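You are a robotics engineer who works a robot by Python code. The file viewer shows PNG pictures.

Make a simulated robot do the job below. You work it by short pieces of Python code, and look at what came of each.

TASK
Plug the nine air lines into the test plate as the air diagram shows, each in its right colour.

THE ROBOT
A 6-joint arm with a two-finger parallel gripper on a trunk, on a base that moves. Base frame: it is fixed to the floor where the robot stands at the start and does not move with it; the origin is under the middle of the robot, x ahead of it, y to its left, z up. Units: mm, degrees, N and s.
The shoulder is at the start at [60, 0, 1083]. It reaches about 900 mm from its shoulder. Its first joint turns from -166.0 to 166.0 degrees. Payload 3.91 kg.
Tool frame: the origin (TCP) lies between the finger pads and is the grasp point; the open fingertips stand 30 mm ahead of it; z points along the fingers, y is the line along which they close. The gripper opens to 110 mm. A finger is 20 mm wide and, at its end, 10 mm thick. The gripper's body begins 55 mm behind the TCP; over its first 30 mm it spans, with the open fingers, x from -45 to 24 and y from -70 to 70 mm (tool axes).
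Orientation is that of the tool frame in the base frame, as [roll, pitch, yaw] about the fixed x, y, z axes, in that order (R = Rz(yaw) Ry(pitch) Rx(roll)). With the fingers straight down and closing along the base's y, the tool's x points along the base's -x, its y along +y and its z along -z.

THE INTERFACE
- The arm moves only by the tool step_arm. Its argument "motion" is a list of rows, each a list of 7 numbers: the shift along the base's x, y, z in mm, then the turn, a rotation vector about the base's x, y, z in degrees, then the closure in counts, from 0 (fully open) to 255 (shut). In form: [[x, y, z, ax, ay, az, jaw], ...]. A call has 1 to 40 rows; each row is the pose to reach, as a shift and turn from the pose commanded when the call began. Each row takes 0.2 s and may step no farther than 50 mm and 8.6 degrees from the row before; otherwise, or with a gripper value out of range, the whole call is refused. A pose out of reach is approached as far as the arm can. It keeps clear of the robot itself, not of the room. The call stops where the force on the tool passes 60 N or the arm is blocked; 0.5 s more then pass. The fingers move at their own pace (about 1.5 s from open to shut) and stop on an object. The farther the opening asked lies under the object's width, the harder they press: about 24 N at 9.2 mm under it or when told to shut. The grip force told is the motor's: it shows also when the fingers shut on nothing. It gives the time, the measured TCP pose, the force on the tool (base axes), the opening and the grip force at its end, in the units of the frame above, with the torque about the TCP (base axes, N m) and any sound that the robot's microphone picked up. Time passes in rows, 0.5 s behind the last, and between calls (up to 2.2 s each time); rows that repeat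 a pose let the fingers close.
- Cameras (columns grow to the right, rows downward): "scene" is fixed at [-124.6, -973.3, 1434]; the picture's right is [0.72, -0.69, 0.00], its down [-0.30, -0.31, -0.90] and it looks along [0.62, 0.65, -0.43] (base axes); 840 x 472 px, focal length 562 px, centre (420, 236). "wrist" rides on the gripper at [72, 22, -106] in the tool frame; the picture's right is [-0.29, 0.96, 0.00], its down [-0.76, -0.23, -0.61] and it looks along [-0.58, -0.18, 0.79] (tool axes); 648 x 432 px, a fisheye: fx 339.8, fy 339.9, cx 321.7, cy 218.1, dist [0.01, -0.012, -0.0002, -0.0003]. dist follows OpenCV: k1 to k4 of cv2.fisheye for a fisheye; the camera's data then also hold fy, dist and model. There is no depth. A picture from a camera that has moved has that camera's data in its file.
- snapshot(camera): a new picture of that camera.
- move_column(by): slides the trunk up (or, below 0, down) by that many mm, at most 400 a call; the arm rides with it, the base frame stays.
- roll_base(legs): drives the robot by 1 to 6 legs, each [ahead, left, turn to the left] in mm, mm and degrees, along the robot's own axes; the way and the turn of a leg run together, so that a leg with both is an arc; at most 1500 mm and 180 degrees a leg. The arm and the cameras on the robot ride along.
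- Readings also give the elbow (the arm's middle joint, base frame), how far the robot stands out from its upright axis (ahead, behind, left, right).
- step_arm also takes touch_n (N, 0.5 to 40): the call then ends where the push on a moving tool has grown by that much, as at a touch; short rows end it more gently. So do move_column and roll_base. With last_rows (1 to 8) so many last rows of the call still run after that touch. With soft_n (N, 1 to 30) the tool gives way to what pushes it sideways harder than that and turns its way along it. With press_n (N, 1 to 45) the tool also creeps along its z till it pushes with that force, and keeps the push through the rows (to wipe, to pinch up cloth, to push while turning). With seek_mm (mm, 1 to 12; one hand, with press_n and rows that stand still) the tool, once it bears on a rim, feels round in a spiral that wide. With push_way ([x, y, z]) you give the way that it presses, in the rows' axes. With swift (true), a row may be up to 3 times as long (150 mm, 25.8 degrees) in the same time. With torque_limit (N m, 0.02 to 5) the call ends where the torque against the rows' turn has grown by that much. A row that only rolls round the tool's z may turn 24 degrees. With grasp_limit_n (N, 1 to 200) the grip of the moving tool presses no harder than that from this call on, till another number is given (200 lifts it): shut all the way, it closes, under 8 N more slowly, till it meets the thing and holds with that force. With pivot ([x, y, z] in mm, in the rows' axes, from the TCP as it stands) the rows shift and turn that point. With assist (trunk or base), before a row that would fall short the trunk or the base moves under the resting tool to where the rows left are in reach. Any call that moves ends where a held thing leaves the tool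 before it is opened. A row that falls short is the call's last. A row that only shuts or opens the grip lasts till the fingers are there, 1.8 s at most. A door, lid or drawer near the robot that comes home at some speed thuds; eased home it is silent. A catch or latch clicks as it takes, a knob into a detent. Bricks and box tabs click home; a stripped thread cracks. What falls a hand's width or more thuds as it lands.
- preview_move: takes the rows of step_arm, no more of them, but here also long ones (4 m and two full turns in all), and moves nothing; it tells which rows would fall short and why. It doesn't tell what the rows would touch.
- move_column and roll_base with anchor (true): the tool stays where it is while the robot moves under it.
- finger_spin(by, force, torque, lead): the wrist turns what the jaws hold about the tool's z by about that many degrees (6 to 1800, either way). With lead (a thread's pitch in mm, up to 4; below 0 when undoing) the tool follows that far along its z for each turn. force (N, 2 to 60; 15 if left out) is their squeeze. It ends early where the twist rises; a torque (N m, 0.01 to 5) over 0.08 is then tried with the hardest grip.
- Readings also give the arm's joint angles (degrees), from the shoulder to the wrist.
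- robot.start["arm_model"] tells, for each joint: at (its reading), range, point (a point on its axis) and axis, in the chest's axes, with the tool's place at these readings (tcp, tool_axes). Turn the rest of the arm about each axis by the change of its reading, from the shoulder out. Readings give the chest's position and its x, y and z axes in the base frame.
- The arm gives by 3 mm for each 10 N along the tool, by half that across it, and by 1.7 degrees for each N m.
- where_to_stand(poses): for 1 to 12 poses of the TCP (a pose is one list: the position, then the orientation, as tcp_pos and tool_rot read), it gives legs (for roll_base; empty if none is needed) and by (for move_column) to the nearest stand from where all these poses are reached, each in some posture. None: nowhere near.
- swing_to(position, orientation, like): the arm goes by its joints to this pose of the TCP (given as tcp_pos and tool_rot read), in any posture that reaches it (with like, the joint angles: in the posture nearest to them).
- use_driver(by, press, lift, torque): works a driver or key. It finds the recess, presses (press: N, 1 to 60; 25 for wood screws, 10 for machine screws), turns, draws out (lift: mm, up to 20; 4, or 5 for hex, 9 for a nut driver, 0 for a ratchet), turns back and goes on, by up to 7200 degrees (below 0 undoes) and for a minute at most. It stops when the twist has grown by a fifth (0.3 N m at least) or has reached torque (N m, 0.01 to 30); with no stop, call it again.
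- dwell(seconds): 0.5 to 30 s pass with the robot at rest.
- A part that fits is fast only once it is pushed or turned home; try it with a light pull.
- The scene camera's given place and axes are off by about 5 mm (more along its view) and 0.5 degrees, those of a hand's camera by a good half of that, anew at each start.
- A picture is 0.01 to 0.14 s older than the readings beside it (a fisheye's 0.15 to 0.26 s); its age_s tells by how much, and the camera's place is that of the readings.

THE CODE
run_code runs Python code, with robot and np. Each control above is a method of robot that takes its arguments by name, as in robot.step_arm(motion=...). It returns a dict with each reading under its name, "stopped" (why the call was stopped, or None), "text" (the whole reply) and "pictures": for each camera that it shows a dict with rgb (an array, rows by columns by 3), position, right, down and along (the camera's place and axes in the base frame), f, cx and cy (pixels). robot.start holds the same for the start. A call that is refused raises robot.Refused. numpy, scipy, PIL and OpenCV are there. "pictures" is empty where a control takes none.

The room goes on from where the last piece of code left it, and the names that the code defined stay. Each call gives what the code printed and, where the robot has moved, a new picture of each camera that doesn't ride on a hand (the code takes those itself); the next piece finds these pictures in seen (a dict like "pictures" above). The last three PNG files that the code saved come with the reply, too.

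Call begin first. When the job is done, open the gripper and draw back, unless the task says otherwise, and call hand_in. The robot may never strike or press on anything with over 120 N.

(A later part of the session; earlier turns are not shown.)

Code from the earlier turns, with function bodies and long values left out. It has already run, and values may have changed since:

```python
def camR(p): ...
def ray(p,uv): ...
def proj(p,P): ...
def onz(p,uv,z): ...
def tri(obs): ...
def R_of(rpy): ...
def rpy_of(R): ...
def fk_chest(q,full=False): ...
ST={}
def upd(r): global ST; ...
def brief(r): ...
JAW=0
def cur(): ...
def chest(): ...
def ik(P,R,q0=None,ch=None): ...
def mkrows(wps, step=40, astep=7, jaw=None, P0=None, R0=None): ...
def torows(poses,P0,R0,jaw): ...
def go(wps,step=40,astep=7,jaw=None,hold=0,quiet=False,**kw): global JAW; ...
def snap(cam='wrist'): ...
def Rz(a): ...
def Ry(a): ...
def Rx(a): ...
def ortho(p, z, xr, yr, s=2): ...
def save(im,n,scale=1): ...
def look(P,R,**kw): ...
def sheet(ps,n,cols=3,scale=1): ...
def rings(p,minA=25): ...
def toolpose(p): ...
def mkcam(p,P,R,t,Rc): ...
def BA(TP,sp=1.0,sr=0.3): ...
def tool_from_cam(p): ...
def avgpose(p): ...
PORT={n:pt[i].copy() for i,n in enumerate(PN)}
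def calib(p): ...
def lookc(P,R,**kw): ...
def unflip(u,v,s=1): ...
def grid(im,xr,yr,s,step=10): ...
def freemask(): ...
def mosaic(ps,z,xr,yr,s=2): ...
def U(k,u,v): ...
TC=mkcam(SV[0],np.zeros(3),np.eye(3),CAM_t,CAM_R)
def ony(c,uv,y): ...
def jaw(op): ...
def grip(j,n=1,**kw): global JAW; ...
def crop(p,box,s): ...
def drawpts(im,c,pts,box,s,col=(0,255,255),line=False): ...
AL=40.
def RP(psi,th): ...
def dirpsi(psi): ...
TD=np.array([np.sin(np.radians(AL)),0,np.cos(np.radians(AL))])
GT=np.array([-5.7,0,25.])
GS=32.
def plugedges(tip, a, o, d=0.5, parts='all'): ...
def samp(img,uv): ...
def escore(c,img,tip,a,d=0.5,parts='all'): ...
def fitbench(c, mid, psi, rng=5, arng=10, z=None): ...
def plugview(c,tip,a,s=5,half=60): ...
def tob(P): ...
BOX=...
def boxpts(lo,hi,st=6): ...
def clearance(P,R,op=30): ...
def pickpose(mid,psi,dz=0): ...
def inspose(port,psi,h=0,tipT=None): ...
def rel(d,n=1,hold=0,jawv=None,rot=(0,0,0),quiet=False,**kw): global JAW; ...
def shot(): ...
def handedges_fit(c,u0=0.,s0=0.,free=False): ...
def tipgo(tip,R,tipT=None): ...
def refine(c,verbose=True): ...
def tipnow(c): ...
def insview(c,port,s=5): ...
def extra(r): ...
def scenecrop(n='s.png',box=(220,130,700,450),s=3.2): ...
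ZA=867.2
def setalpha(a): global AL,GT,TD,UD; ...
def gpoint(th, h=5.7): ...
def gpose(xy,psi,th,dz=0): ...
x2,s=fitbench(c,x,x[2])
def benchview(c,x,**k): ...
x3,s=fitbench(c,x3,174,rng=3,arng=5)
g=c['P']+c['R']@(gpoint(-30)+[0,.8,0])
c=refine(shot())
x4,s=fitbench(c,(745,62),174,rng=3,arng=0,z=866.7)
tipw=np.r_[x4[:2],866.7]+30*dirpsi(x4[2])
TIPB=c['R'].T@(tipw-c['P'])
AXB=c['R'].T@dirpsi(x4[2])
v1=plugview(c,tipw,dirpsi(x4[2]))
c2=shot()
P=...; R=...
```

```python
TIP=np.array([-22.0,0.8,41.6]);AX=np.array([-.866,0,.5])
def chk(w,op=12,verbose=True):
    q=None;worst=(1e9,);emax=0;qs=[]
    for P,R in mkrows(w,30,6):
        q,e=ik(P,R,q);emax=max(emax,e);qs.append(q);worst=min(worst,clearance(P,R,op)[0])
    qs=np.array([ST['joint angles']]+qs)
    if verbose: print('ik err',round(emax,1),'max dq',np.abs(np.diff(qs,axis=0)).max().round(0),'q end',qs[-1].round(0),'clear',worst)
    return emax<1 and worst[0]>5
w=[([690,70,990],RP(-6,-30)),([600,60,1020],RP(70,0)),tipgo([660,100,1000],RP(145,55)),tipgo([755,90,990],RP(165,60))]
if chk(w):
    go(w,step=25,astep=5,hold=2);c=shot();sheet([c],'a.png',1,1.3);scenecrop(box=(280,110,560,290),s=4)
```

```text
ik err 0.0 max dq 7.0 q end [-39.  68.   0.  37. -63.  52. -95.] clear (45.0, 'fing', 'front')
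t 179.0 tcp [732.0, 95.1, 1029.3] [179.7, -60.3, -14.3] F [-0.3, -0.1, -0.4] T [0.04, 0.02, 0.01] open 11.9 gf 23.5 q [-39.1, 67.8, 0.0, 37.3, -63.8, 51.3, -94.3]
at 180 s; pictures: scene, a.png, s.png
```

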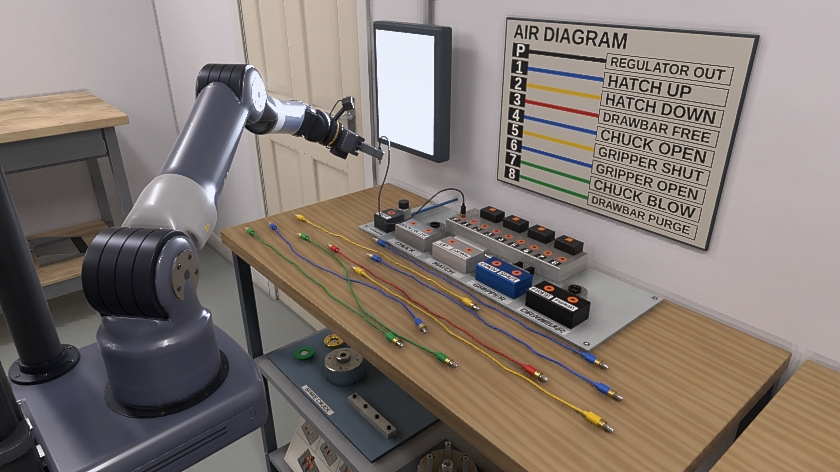

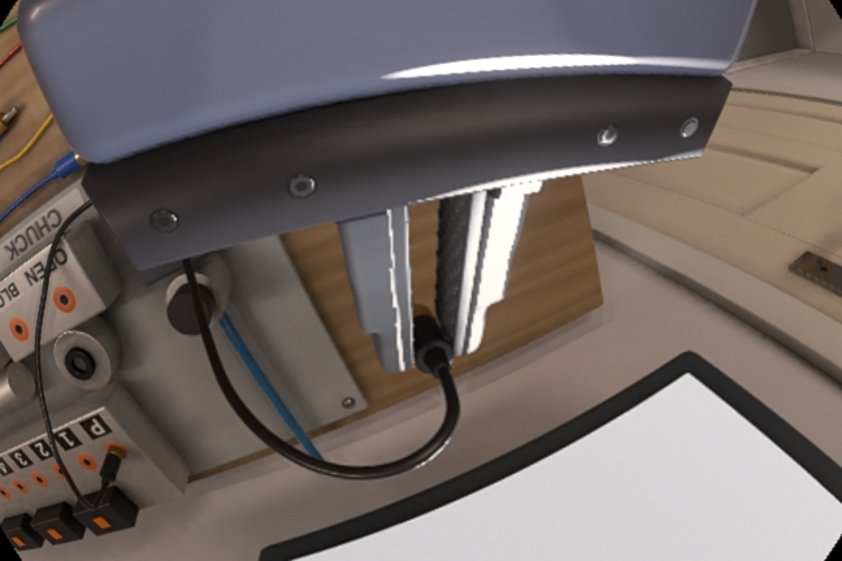

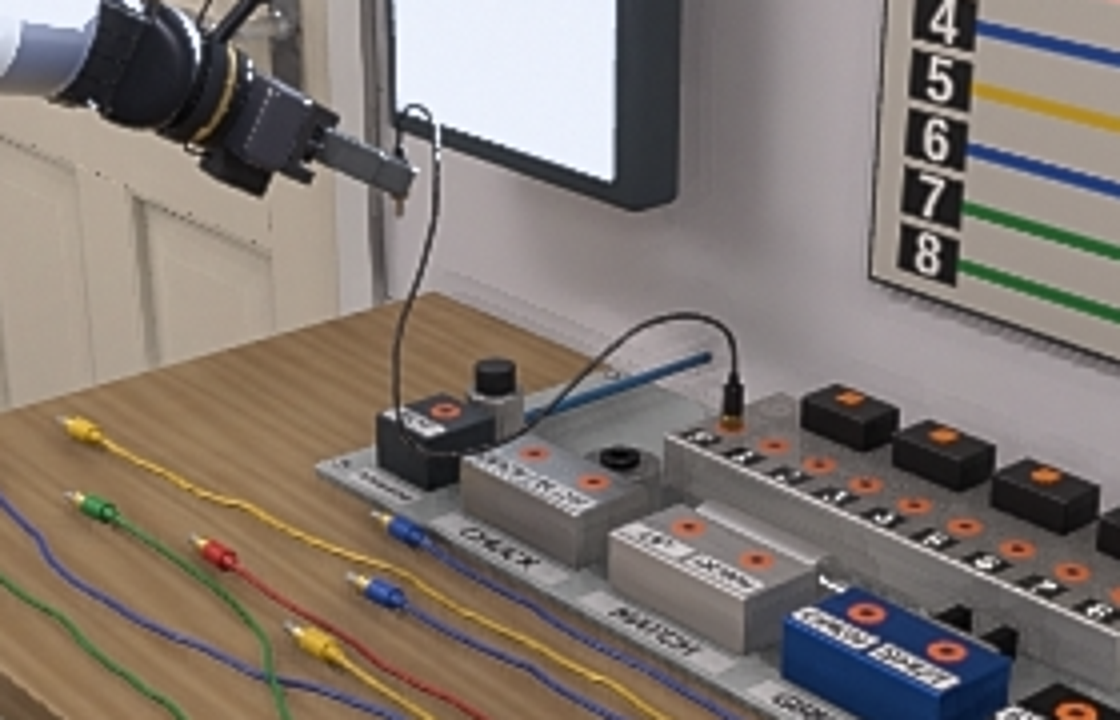

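```python
w=[tipgo([735,120,1050],RP(160,60))]
if chk(w):
    go(w,step=20,astep=5,hold=4);c=shot();s1=snap('scene')
w=[tipgo([700,100,1050],RP(130,60))]
if chk(w):
    go(w,step=20,astep=5,hold=4);c2=shot();s2=snap('scene')
sheet([c,c2],'a.png',2,1.2)
save(np.hstack([s1['rgb'][80:280,300:520],s2['rgb'][80:280,300:520]]),'b.png',3.5)
```

```text
ik err 0.0 max dq 6.0 q end [ -43.   69.    0.   24.  -58.   65. -101.] clear (144.2, 'body', 'front')
t 181.2 tcp [712.7, 131.3, 1089.8] [-179.5, -59.6, -20.3] F [-0.8, 0.2, -0.2] T [-0.01, -0.02, -0.02] open 11.9 gf 24.0 q [-43.2, 69.3, 0.0, 23.1, -57.7, 65.6, -101.8]  
ik err 26.1 max dq 8.0 q end [-46.  80.   0.   2. -61.  93. -94.] clear (196.6, 'fing', 'wall')
Traceback (most recent call last):
  File "code32", line 9, in <module>
    save(np.hstack([s1['rgb'][80:280,300:520],s2['rgb'][80:280,300:520]]),'b.png',3.5)
                                              ^^
NameError: name 's2' is not defined
at 182 s; pictures: scene, a.png
```

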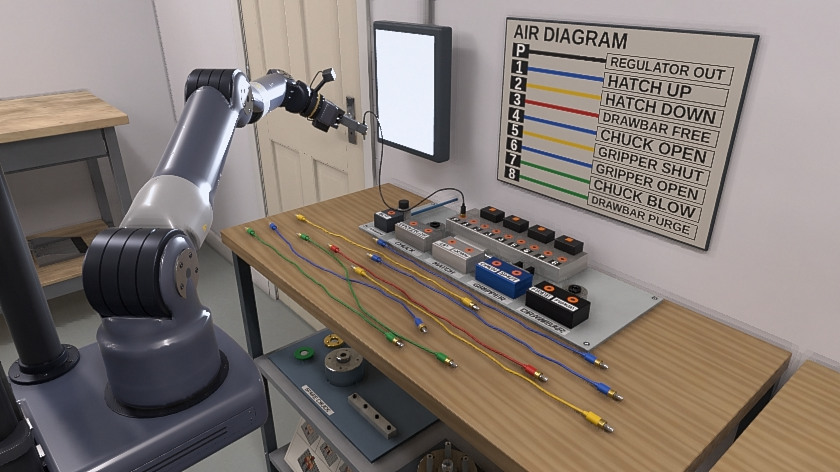

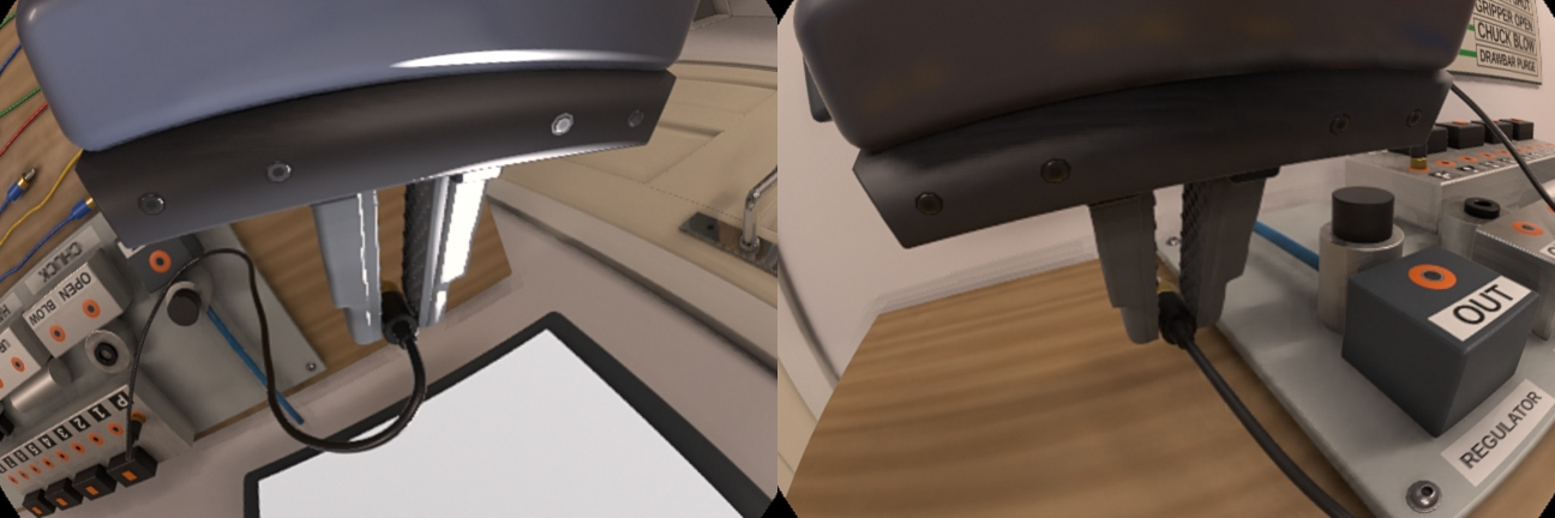

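```python
BOX['monitor']=([50,230,960],[300,620,1400])
w=[tipgo([810,70,1030],RP(180,60)),tipgo([815,50,980],RP(178,60)),tipgo([810,50,925],RP(175,60))]
if chk(w):
    go(w,step=15,astep=5,hold=4);c=shot();s1=snap('scene')
    sheet([c],'a.png',1,1.2)
    save(s1['rgb'][100:280,300:520],'b.png',4)
```

```text
ik err 0.0 max dq 8.0 q end [-31.  73.   0.  39. -68.  34. -96.] clear (39.4, 'body', 'knob')
t 185.6 tcp [783.2, 53.4, 965.7] [179.7, -60.1, -4.7] F [-1.0, -0.9, 0.1] T [-0.03, 0.02, 0.0] open 11.9 gf 23.9 q [-31.5, 72.3, 0.0, 39.6, -68.9, 33.6, -94.8]
at 186 s; pictures: scene, a.png, b.png
```

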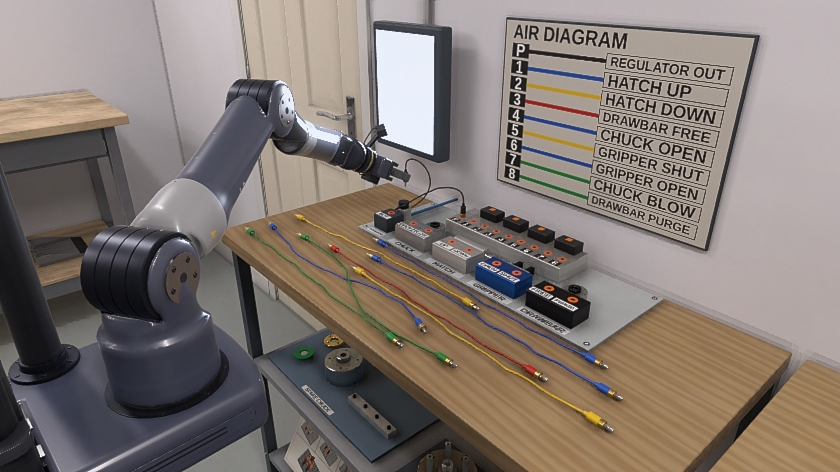

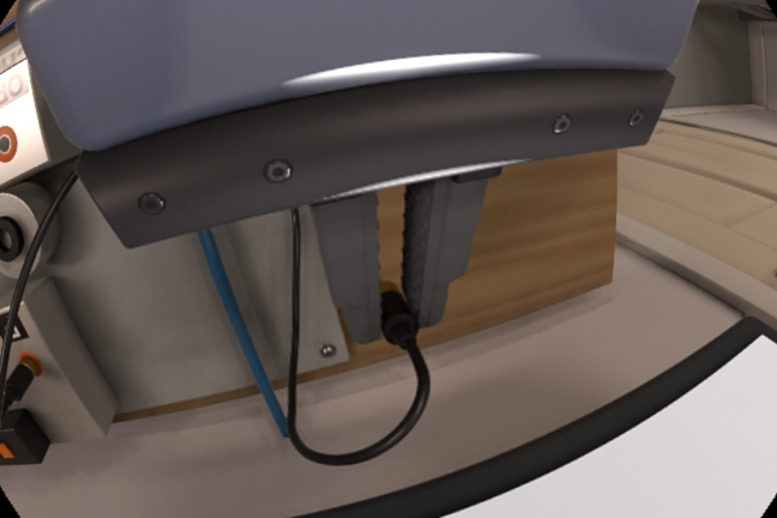

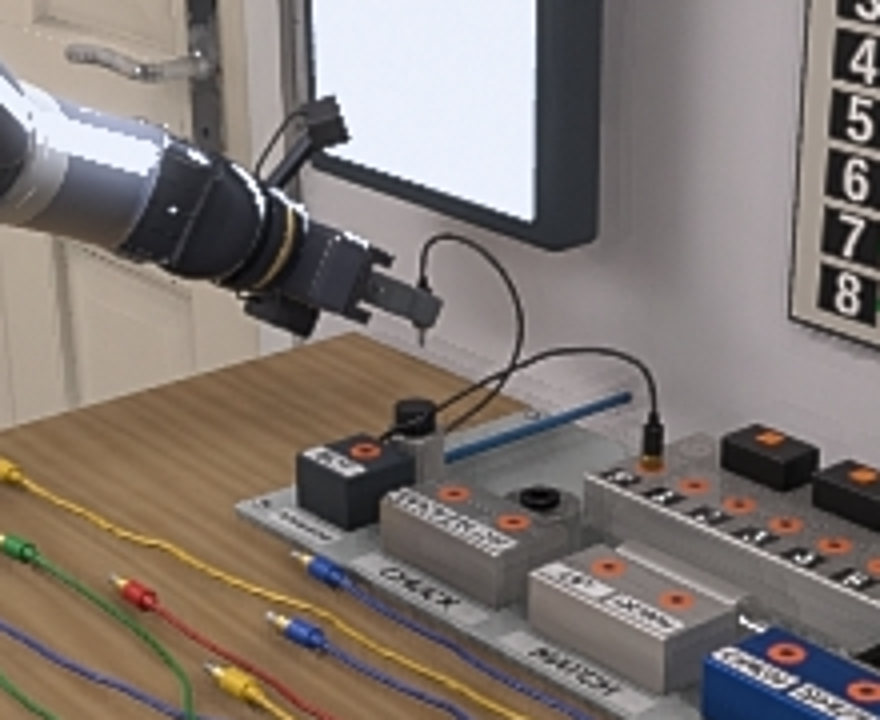

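```python
w=[tipgo([720,80,930],RP(155,60)),tipgo([680,30,925],RP(145,60)),tipgo(PORT['OUT']+[-3,5,14],RP(145,60))]
if chk(w):
    go(w,step=15,astep=5,hold=4);c=refine(shot());s1=snap('scene')
    print(tipnow(c)-PORT['OUT'],ST['contact_force'])
    sheet([c],'a.png',1,1.2);save(insview(c,'OUT'),'c.png')
    save(s1['rgb'][100:280,300:520],'b.png',4)
```

```text
ik err 0.0 max dq 7.0 q end [-38.  66.   0.  54. -70.  62. -69.] clear (43.0, 'fing', 'front')
t 189.8 tcp [675.3, 4.0, 958.2] [179.8, -60.2, -34.9] F [-0.3, 0.5, 0.2] T [0.02, -0.03, 0.0] open 11.9 gf 23.8 q [-38.3, 66.3, 0.0, 53.8, -69.8, 62.4, -69.4]  
rings ['C_OPEN', 'C_BLOW', 'H_UP'] dpose [-0.13 -0.26  0.31 -0.02  0.   -0.02] res 0.06
[-1.48  6.02 14.73] [0.0, -0.6, 0.8]
at 190 s; pictures: scene, a.png, c.png, b.png
```

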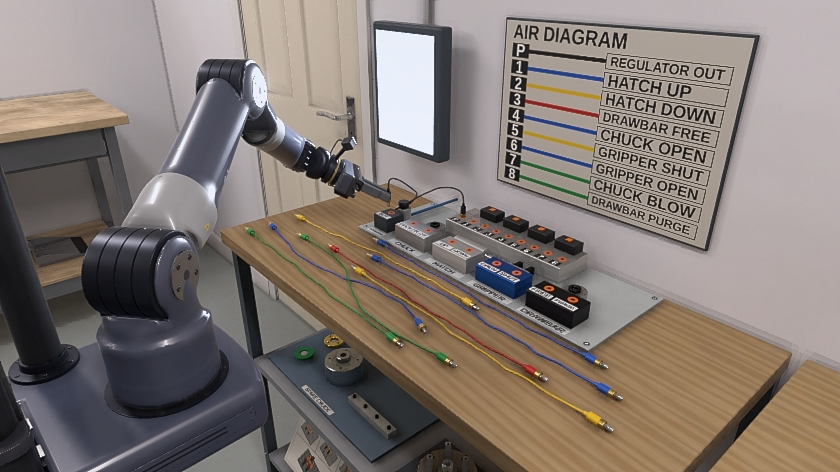

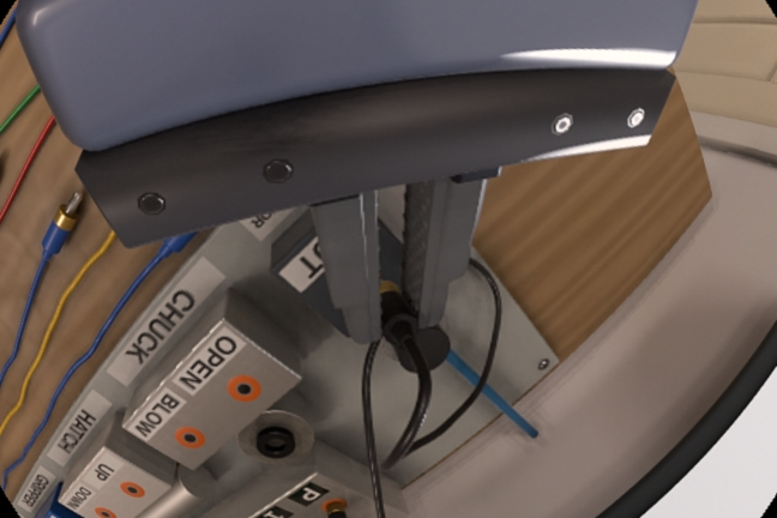

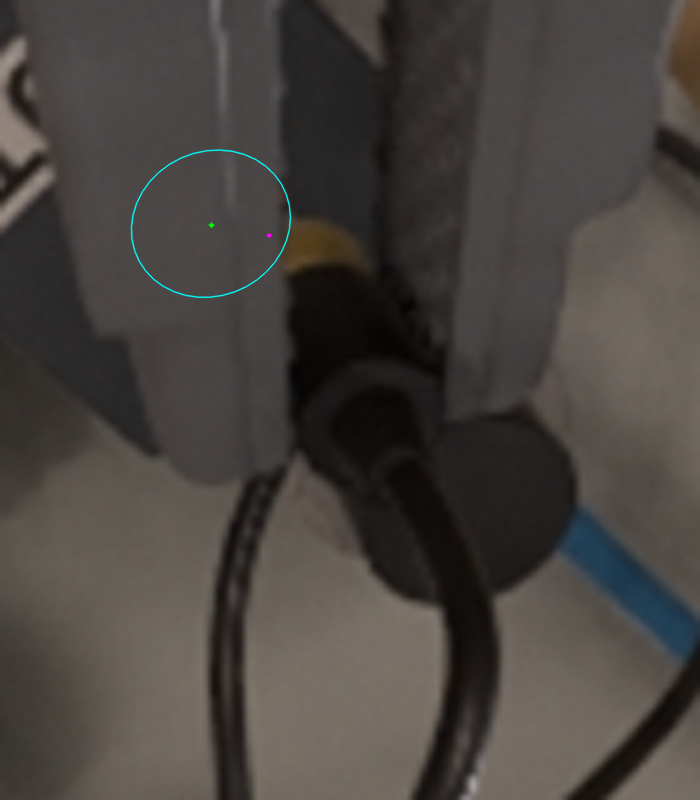

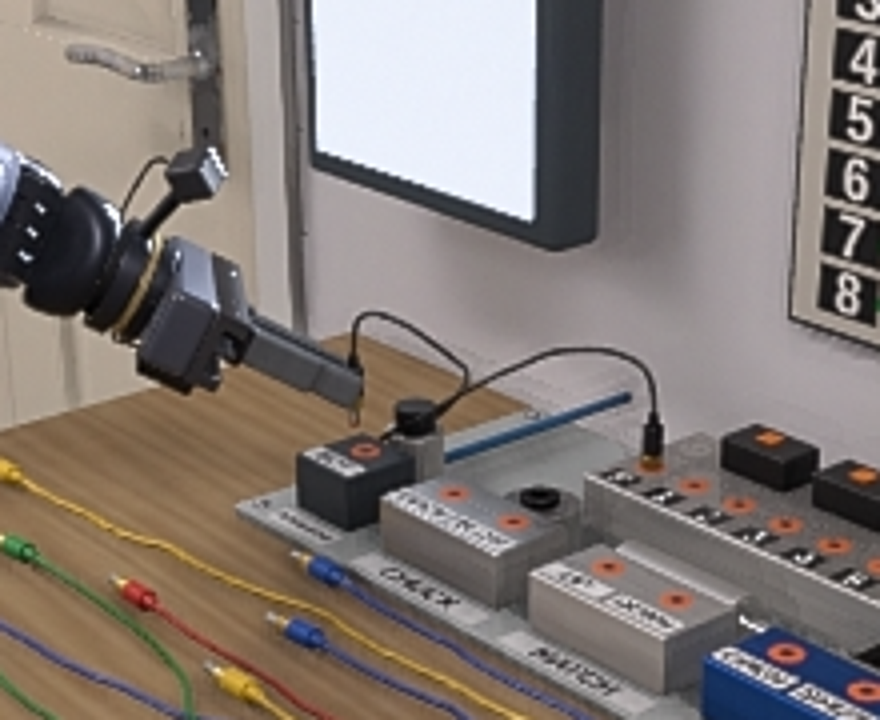

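```python
def align(port,h=2.5,tol=.55):
    for i in range(5):
        c=refine(shot(),False);e=tipnow(c)-PORT[port]
        if np.hypot(*e[:2])<tol and abs(e[2]-h)<1.5: break
        d=np.array([-e[0],-e[1],h-e[2]]);rel(d,n=max(1,int(np.linalg.norm(d)/4)+1),hold=2,quiet=True)
    print('aligned',e,'F',ST['contact_force']);return c
def mf(): return np.array(ST.get('mean force',ST['contact_force']),float)
def enter(port):
    r=rel([0,0,-13],n=16,touch_n=5,quiet=True)
    c=refine(shot(),False);e=tipnow(c)-PORT[port];print('entered',e,mf());return c,e
def pushhome(port,fmax=21):
    snapd=False
    for i in range(16):
        f=mf()[2];st=4 if f<8 else 2
        r=rel([0,0,-st],n=2,hold=2,quiet=True);ex=extra(r)
        c=refine(shot(),False);ex+=extra(ST);e=tipnow(c)-PORT[port]
        if any('snap' in l for l in ex): snapd=True
        if ex or mf()[2]>fmax: print('  ',e,mf(),ex)
        if snapd and mf()[2]>13 or mf()[2]>fmax or e[2]<-15: break
    print('pushed',e,mf(),'snap' if snapd else 'NO SNAP');return c,e,snapd
def pulltest(port):
    for i in range(10):
        f=mf()[2]
        if f<-4: break
        rel([0,0,float(np.clip(.45*(f+5),1.2,8))],n=2,hold=3,quiet=True)
    c=refine(shot(),False);e=tipnow(c)-PORT[port];print('pull',e,mf())
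    rel([0,0,.5*mf()[2]],hold=2,quiet=True);return c,e
c=align('OUT');c,e=enter('OUT')
if e[2]<-3.5:
    c,e,sn=pushhome('OUT')
    if sn: pulltest('OUT')
save(insview(c,'OUT'),'c.png')
```

```text
aligned [-0.34 -0.19  2.18] F [0.2, -0.2, -0.5]
t 196.4 tcp [677.6, -2.5, 938.1] [179.6, -60.4, -34.8] F [2.3, -3.0, 2.4] T [-0.14, -0.07, -0.01] open 11.8 gf 24.1 q [-37.8, 68.0, 0.0, 54.2, -71.3, 61.4, -67.2] STOP stopped in row 10: the force on the tool changed by as much as was asked; the commanded pose now lies on the row's line, as far along as the tool got
entered [ 0.62 -1.13 -3.88] [ 1.9  -2.66  1.51]
   [  0.56  -1.03 -12.52] [ 1.95 -3.52 10.04] ['heard: snap']
pushed [  0.47  -1.13 -12.6 ] [ 1.01 -4.28 14.3 ] snap
pull [  0.33  -1.1  -12.5 ] [ 4.48  0.28 -6.99]
at 210 s; pictures: scene, c.png
```

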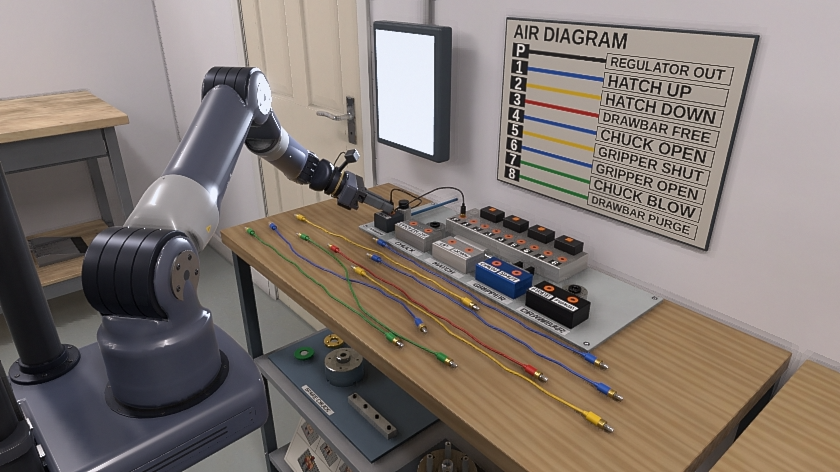

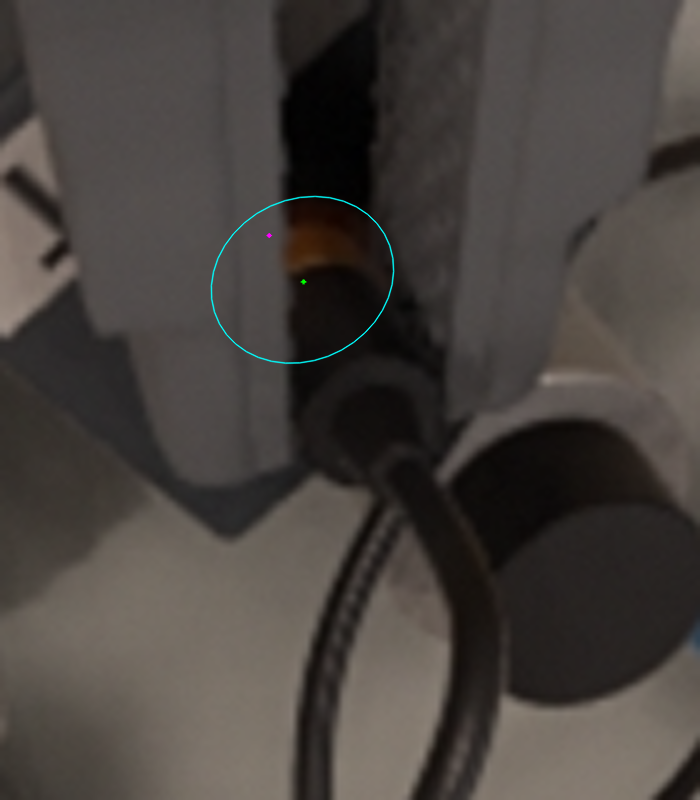

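```python
grip(jaw(26),2)
L=-dirpsi(145)
rel(L*45+[0,0,12],n=6);rel(L*40+[0,0,70],n=4,hold=1)
w=[([520,-50,1080],RP(90,20)),([500,-300,1080],RP(45,0))]
if chk(w,30): go(w,jaw=0)
A1=lookc([560,-600,1000],RP(0,0))
x,s=fitbench(A1,(589,-632),86);print(x,s)
for a in(40,45,50,55,60,65):
    setalpha(a)
    for dp in(0,12):
        P,R=pickpose(x,x[2]+dp);print(a,dp,clearance(P,R,21))
sheet([A1],'a.png',1,1.3);scenecrop(box=(280,110,560,290),s=4)
```

```text
t 210.7 tcp [675.6, -1.7, 931.4] [179.9, -60.3, -34.8] F [0.3, 0.6, 0.2] T [0.01, -0.01, -0.02] open 25.8 gf 0.1 q [-37.8, 68.7, 0.0, 54.4, -71.7, 60.8, -66.3]  
t 212.4 tcp [640.1, 23.5, 943.9] [-180.0, -60.4, -34.8] F [0.6, -0.2, 0.1] T [-0.02, 0.01, 0.01] open 25.8 gf 0.1 q [-42.0, 65.9, 0.0, 58.1, -70.4, 63.9, -64.0]  
t 213.7 tcp [606.4, 46.6, 1012.1] [179.9, -60.3, -34.7] F [-0.3, -0.4, 0.0] T [-0.01, -0.04, 0.03] open 25.8 gf 0.2 q [-45.9, 57.9, 0.0, 60.4, -66.6, 69.1, -68.6]  
ik err 0.0 max dq 5.0 q end [  5.  26.   0.  83.   0.  71. -50.] clear (123.9, 'fing', 'front')
t 218.4 tcp [499.4, -300.7, 1080.6] [179.7, 0.3, -135.3] F [-0.8, 0.6, -0.5] T [0.0, 0.01, 0.0] open 110.0 gf 0.0 q [4.8, 25.9, 0.0, 83.0, 0.5, 71.2, -49.6]  
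[ 587.51 -632.68   85.87] 5.6963948422808395
40 0 [(-14.7, 'body', 'front'), (2.3, 'upper', 'front'), (13.6, 'fing', 'plate')]
40 12 [(-11.0, 'body', 'front'), (4.3, 'upper', 'front'), (13.6, 'fing', 'plate')]
45 0 [(-7.1, 'body', 'front'), (11.9, 'upper', 'front'), (15.2, 'fing', 'plate')]
45 12 [(-7.1, 'body', 'front'), (12.3, 'upper', 'front'), (15.2, 'fing', 'plate')]
50 0 [(0.1, 'body', 'front'), (16.8, 'fing', 'plate'), (20.7, 'fing', 'bench')]
50 12 [(0.1, 'body', 'front'), (16.7, 'fing', 'plate'), (20.7, 'fing', 'bench')]
55 0 [(7.1, 'body', 'front'), (18.2, 'fing', 'plate'), (22.0, 'fing', 'bench')]
55 12 [(7.1, 'body', 'front'), (18.0, 'fing', 'plate'), (22.0, 'fing', 'bench')]
60 0 [(13.6, 'body', 'front'), (19.4, 'fing', 'plate'), (23.2, 'fing', 'bench')]
60 12 [(13.6, 'body', 'front'), (19.2, 'fing', 'plate'), (23.2, 'fing', 'bench')]
65 0 [(19.7, 'body', 'front'), (20.5, 'fing', 'plate'), (24.2, 'fing', 'bench')]
65 12 [(19.7, 'body', 'front'), (20.2, 'fing', 'plate'), (24.2, 'fing', 'bench')]
at 222 s; pictures: scene, a.png, s.png
```

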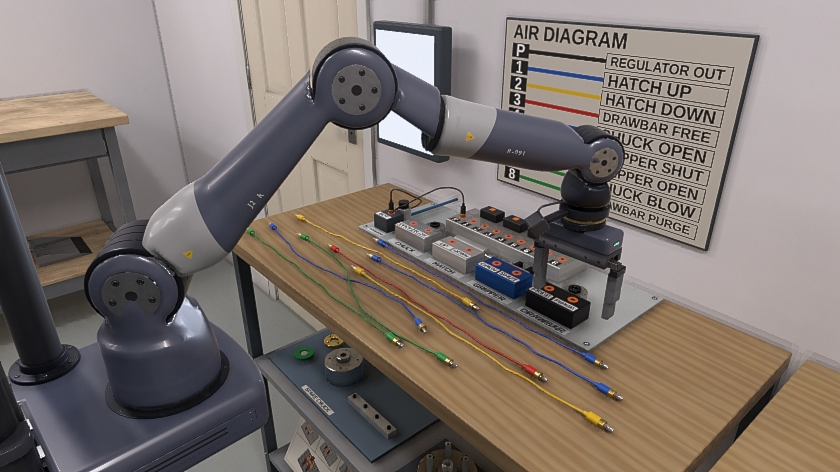

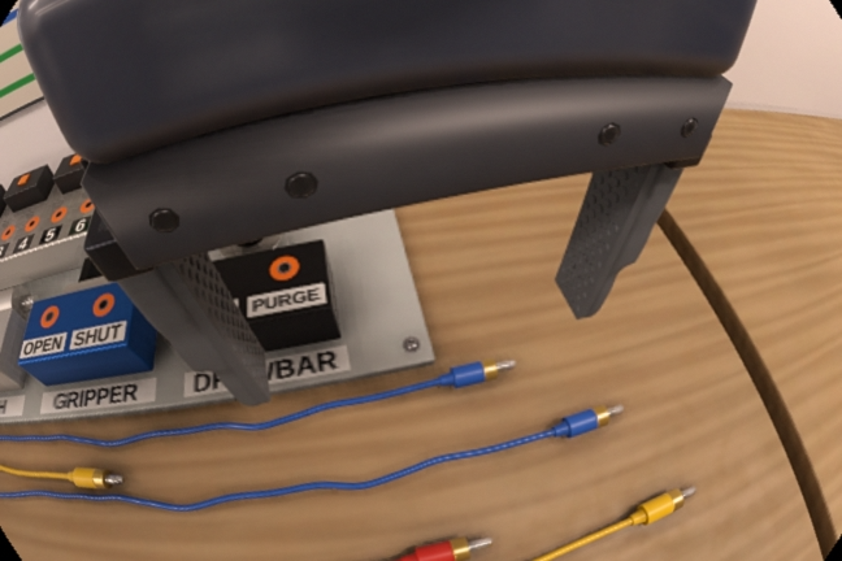

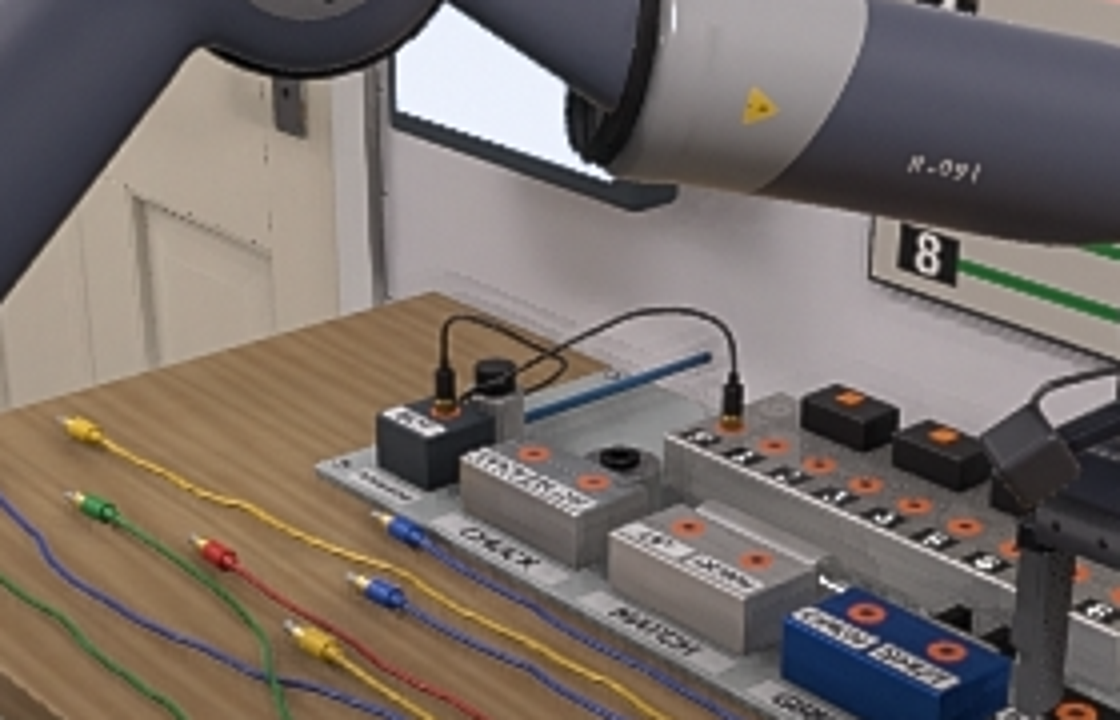

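```python
def hover(x,alpha,dz=45,op=30,via=None,dpsi=0):
    setalpha(alpha)
    P,R=pickpose(x,x[2]+dpsi,dz);P0,R0=cur()
    w=(via or [])+[(np.r_[P[:2],max(P[2]+50,min(P0[2],1000))],R),(P,R)]
    if not chk(w,op): raise Exception('path')
    go(w,step=30,astep=6,jaw=jaw(op),hold=3,quiet=True)
    c=refine(shot(),False);x2,s=fitbench(c,x,x[2]);print('hover fit',x2,s)
    return c,x2
def grab(x,op=21,dpsi=0,off=0):
    global TIP,AX,HU
    psi=x[2]+dpsi
    P,R=pickpose(x,psi,8);print('clear',clearance(P-[0,0,8],R,op))
    go([(P,R)],step=12,jaw=jaw(op),hold=3,quiet=True)
    c=refine(shot(),False);x3,s=fitbench(c,x,x[2],rng=1.5,arng=0)
    if np.linalg.norm(x3[:2]-x[:2])>3: print('fit moved',x3,s);x3=x
    g=c['P']+c['R']@(GT+[0,.8+off,0]);t=np.r_[x3[:2],0]-(GS-30)*dirpsi(x3[2])
    d=(t-g)*[1,1,0];rel(d+[0,0,872-g[2]],hold=2,quiet=True)
    r=robot.step_arm(motion=[[0,0,-.6*i,0,0,0,JAW] for i in range(1,19)],touch_n=3);upd(r)
    c=shot();g=c['P']+c['R']@GT;print('touch at',g,mf(),bool(r['stopped']))
    v1=crop(c,(230,160,430,360),3)
    if g[2]>868.6 or not r['stopped']:
        save(v1,'a.png',1.5);raise Exception('touch high')
    rel([0,0,.6+.3*max(0,mf()[2])],hold=1,quiet=True);grip(255,2)
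    if not 10.5<ST['opening']<13.5:
        save(np.hstack([v1,crop(shot(),(230,160,430,360),3)]),'a.png');raise Exception('grip')
    rel([0,0,30],n=5,hold=2,quiet=True);c=shot()
    hx,s,_,_=handedges_fit(c,0.);print('in hand',hx,s,'open',ST['opening'])
    TIP=GT+[0,.8,0]+(GS+hx[0])*TD;AX=TD.copy()
    save(np.hstack([v1,plugview(dict(TC,rgb=c['rgb']),TIP,AX)]),'a.png')
    return c
c,x2=hover(x,55)
c=grab(x2)
```

```text
ik err 0.0 max dq 4.0 q end [ 24.  60.   0.  57. -40.  57. -88.] clear (52.1, 'body', 'front')
hover fit [ 587.36 -632.41   86.2 ] 6.27644043192567
clear [(7.1, 'body', 'front'), (18.1, 'fing', 'plate'), (22.0, 'fing', 'bench')]
touch at [ 588.25 -630.4   865.9 ] [ 0.16 -0.26  0.19] True
t 234.3 tcp [589.6, -618.6, 890.2] [-179.8, -35.1, -94.1] F [0.0, 0.3, 0.0] T [0.0, -0.01, 0.01] open 11.7 gf 23.1 q [23.8, 65.0, 0.0, 57.3, -42.6, 52.8, -84.7]  
in hand [ 0.03  0.6   0.    0.   -1.43] 6.855354140610201 open 11.7
at 236 s; pictures: scene, a.png
```

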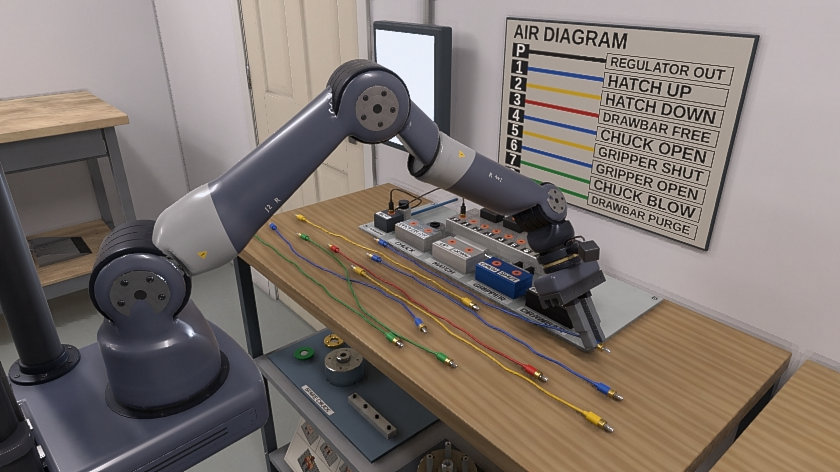

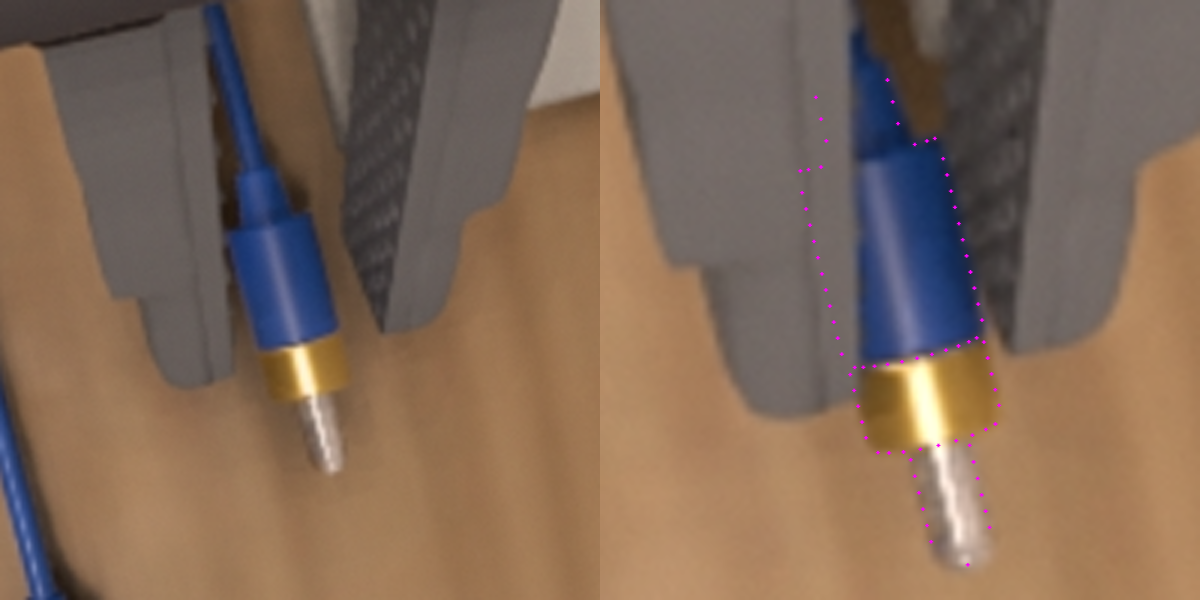

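```python
def RI(psi): return RP(psi,-AL)
P,R=tipgo(PORT['H_UP']+[0,0,-12],RI(45));print(clearance(P,R,26),ik(P,R))
w=[tipgo([560,-620,960],RP(86,35)),tipgo([540,-420,1030],RP(75,0)),tipgo([560,-260,1020],RI(50)),tipgo([650,-235,970],RI(45)),tipgo(PORT['H_UP']+[0,0,20],RI(45))]
if chk(w):
    go(w,step=22,astep=5,hold=4);c=refine(shot());print(tipnow(c)-PORT['H_UP'],handedges_fit(c,0.)[:2])
    sheet([c],'a.png',1,1.3);scenecrop(box=(280,130,600,340),s=3.5)
```

```text
[(20.0, 'fing', 'front'), (27.5, 'fing', 'mocks'), (43.0, 'body', 'front')] (array([  11.5 ,   55.56,    0.  ,   79.52,   82.95,   43.46, -121.28]), np.float64(3.527355398105239e-13))
ik err 0.0 max dq 8.0 q end [  11.   52.    0.   80.   79.   44. -116.] clear (52.0, 'fing', 'front')
t 244.7 tcp [670.8, -248.4, 966.1] [179.7, 55.0, -134.9] F [-0.9, -0.7, 1.1] T [0.02, 0.02, -0.01] open 11.7 gf 23.7 q [11.8, 52.3, 0.0, 79.0, 78.6, 44.6, -115.8]  
rings ['5', 'H_UP', 'H_DOWN'] dpose [-0.02  0.17 -0.57  0.02  0.01  0.08] res 0.11
[ 2.24  0.99 18.52] (array([-0.1 ,  0.21,  0.  ,  0.  , -0.52]), np.float64(6.7781809403596425))
at 245 s; pictures: scene, a.png, s.png
```

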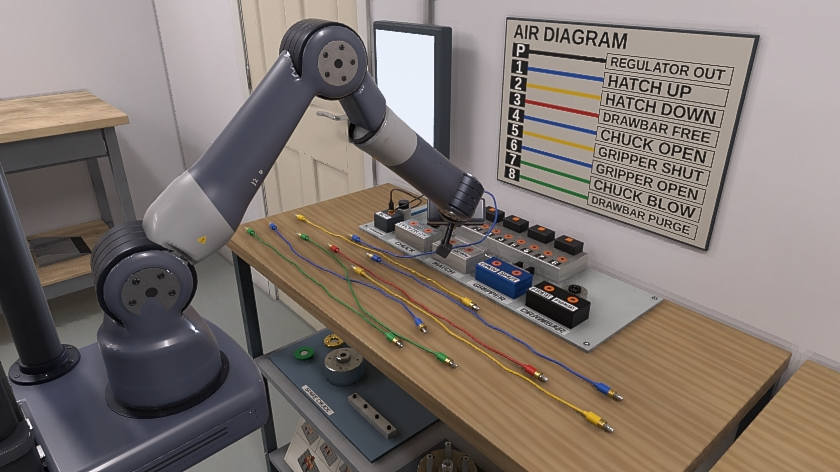

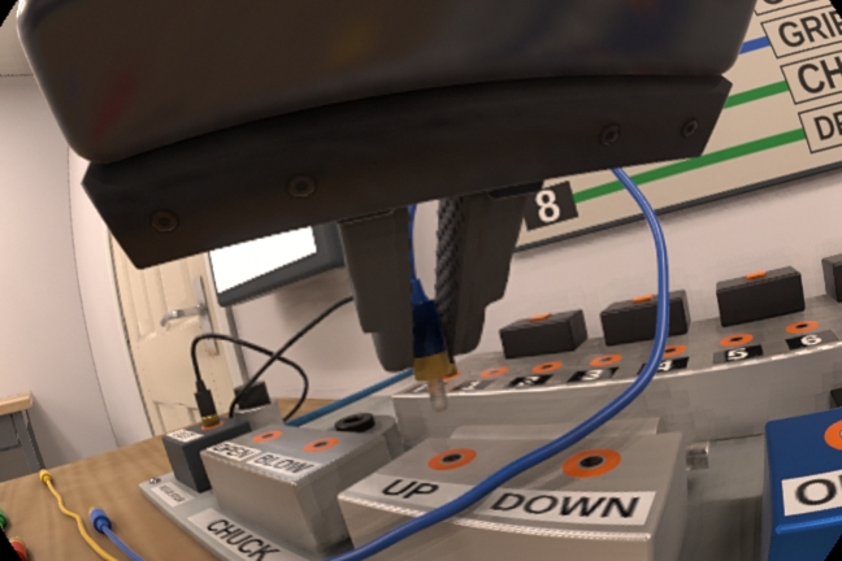

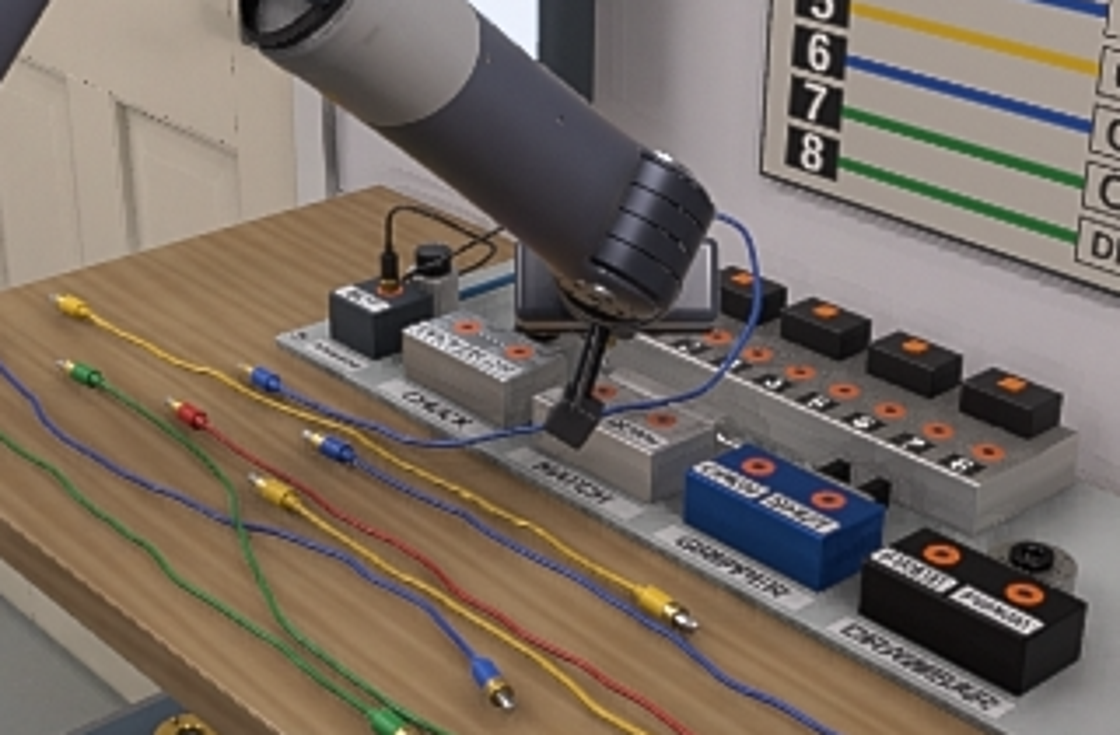

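```python
def release(psi,op=25,back=55,up=14,then=(40,70)):
    grip(jaw(op),2);v=insview(refine(shot(),False),LASTPORT,4)
    L=dirpsi(psi)
    r=rel(L*back+[0,0,up],n=7,quiet=True,touch_n=4)
    if not r['stopped'] and then: r=rel(L*then[0]+[0,0,then[1]],n=5,hold=1,quiet=True,touch_n=4)
    return v
def insert(port,psi,**kw):
    global LASTPORT
    LASTPORT=port
    c=align(port);v0=insview(c,port,4);c,e=enter(port)
    if e[2]>-3.2:
        save(np.hstack([v0,insview(c,port,4)]),'a.png');raise Exception('not in')
    c,e,sn=pushhome(port)
    if not sn:
        save(np.hstack([v0,insview(c,port,4)]),'a.png');raise Exception('no snap')
    c,e2=pulltest(port)
    if e2[2]-e[2]>1.5:
        save(np.hstack([v0,insview(c,port,4)]),'a.png');raise Exception('came out')
    v=release(psi,**kw);save(np.hstack([v0,v]),'a.png')
TIP[1]=0.45
insert('H_UP',45)
scenecrop(box=(280,130,600,340),s=3.5)
```

```text
aligned [-0.25 -0.19  2.7 ] F [0.7, 0.6, -0.2]
t 255.1 tcp [669.2, -248.7, 941.9] [179.9, 55.1, -134.8] F [2.2, -1.2, -3.0] T [-0.09, 0.03, -0.04] open 11.7 gf 23.7 q [11.9, 54.8, 0.0, 79.7, 82.2, 44.1, -120.6] STOP stopped in row 14: the force on the tool changed by as much as was asked; the commanded pose now lies on the row's line, as far along as the tool got
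entered [ 0.35 -0.29 -4.81] [ 1.63 -0.85 -3.64]
   [  0.5   -0.02 -10.4 ] [0.32 0.28 9.76] ['heard: snap']
pushed [ -0.29  -0.24 -12.79] [ 1.14  1.52 15.54] snap
pull [  0.23  -0.73 -12.85] [ 1.53 -1.52 -8.13]
t 268.5 tcp [667.8, -247.7, 932.7] [179.7, 55.1, -134.9] F [0.4, -0.1, -0.4] T [0.03, 0.01, -0.01] open 24.9 gf 0.0 q [11.9, 56.0, 0.0, 79.4, 83.1, 44.2, -121.9]
at 275 s; pictures: scene, a.png, s.png
```

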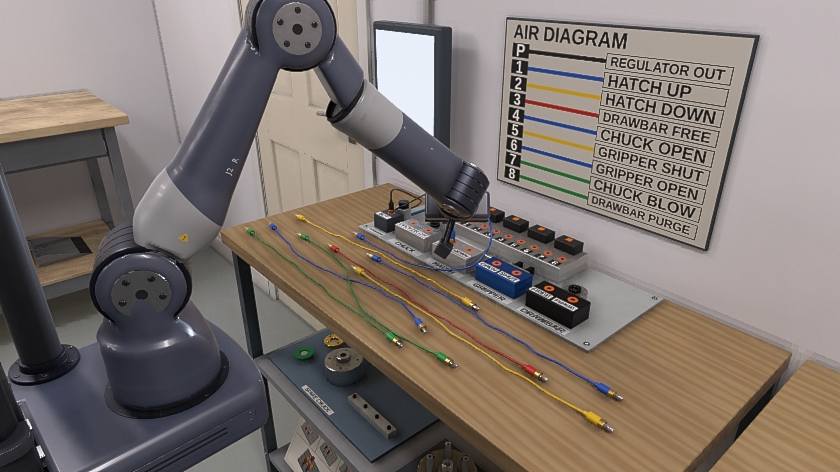

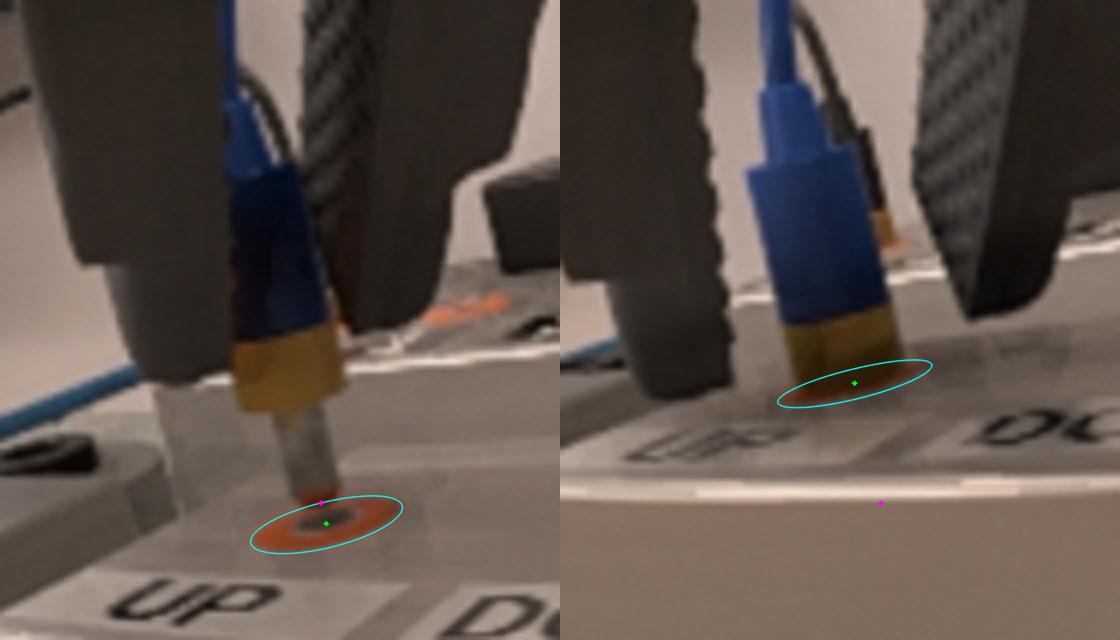

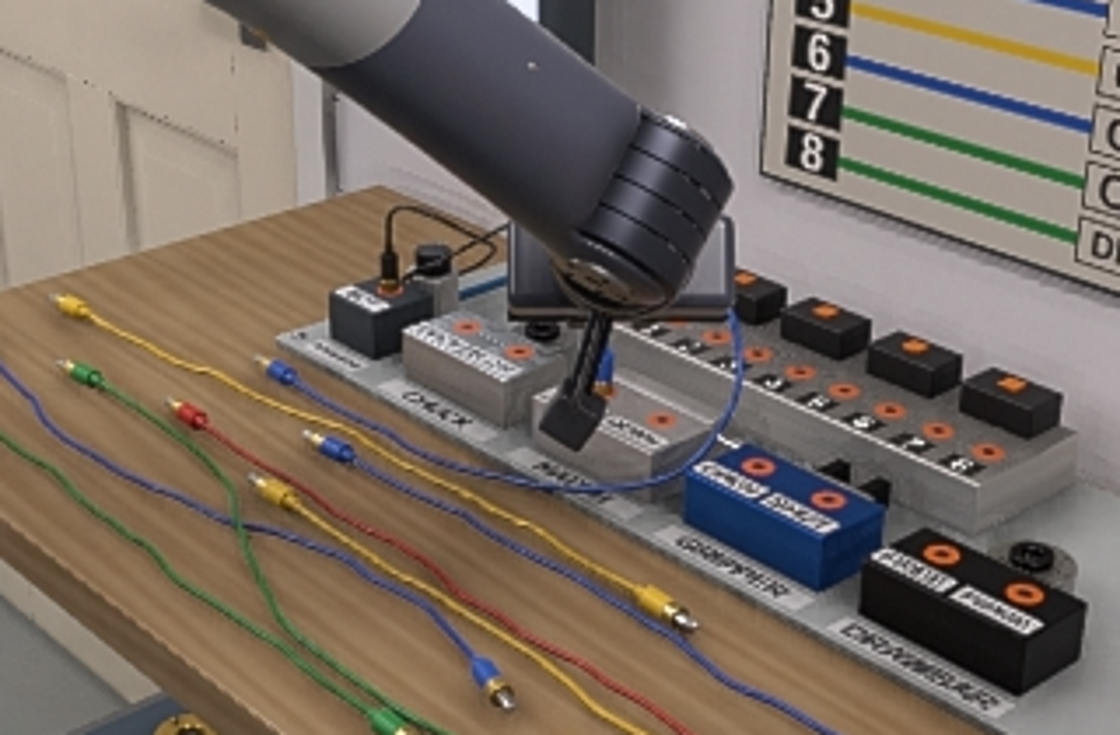

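```python
def survey(poses,xr,yr,s=2,z=None,name='b.png'):
    out=[]
    for P,R in poses:
        w=[(np.array(P,float),R)]
        if not chk(w,110,False): chk(w,110);raise Exception('survey path')
        out.append(refine(lookc(P,R,jaw=0),False))
    save(grid(mosaic(out,ZA if z is None else z,xr,yr,s),xr,yr,s,50),name);return out
w=[([560,-300,1090],RP(30,-25))]
if chk(w,30): go(w,quiet=True)
A=survey([([580,-250,1080],RP(0,0)),([560,0,1030],RP(0,0))],(430,800),(-450,250))
sheet(A,'a.png',2,1.2)
```

```text
ik err 0.0 max dq 12.0 q end [ 10.  25.   0.  86.  20.  51. -51.] clear (118.8, 'fing', 'front')
at 283 s; pictures: scene, b.png, a.png
```

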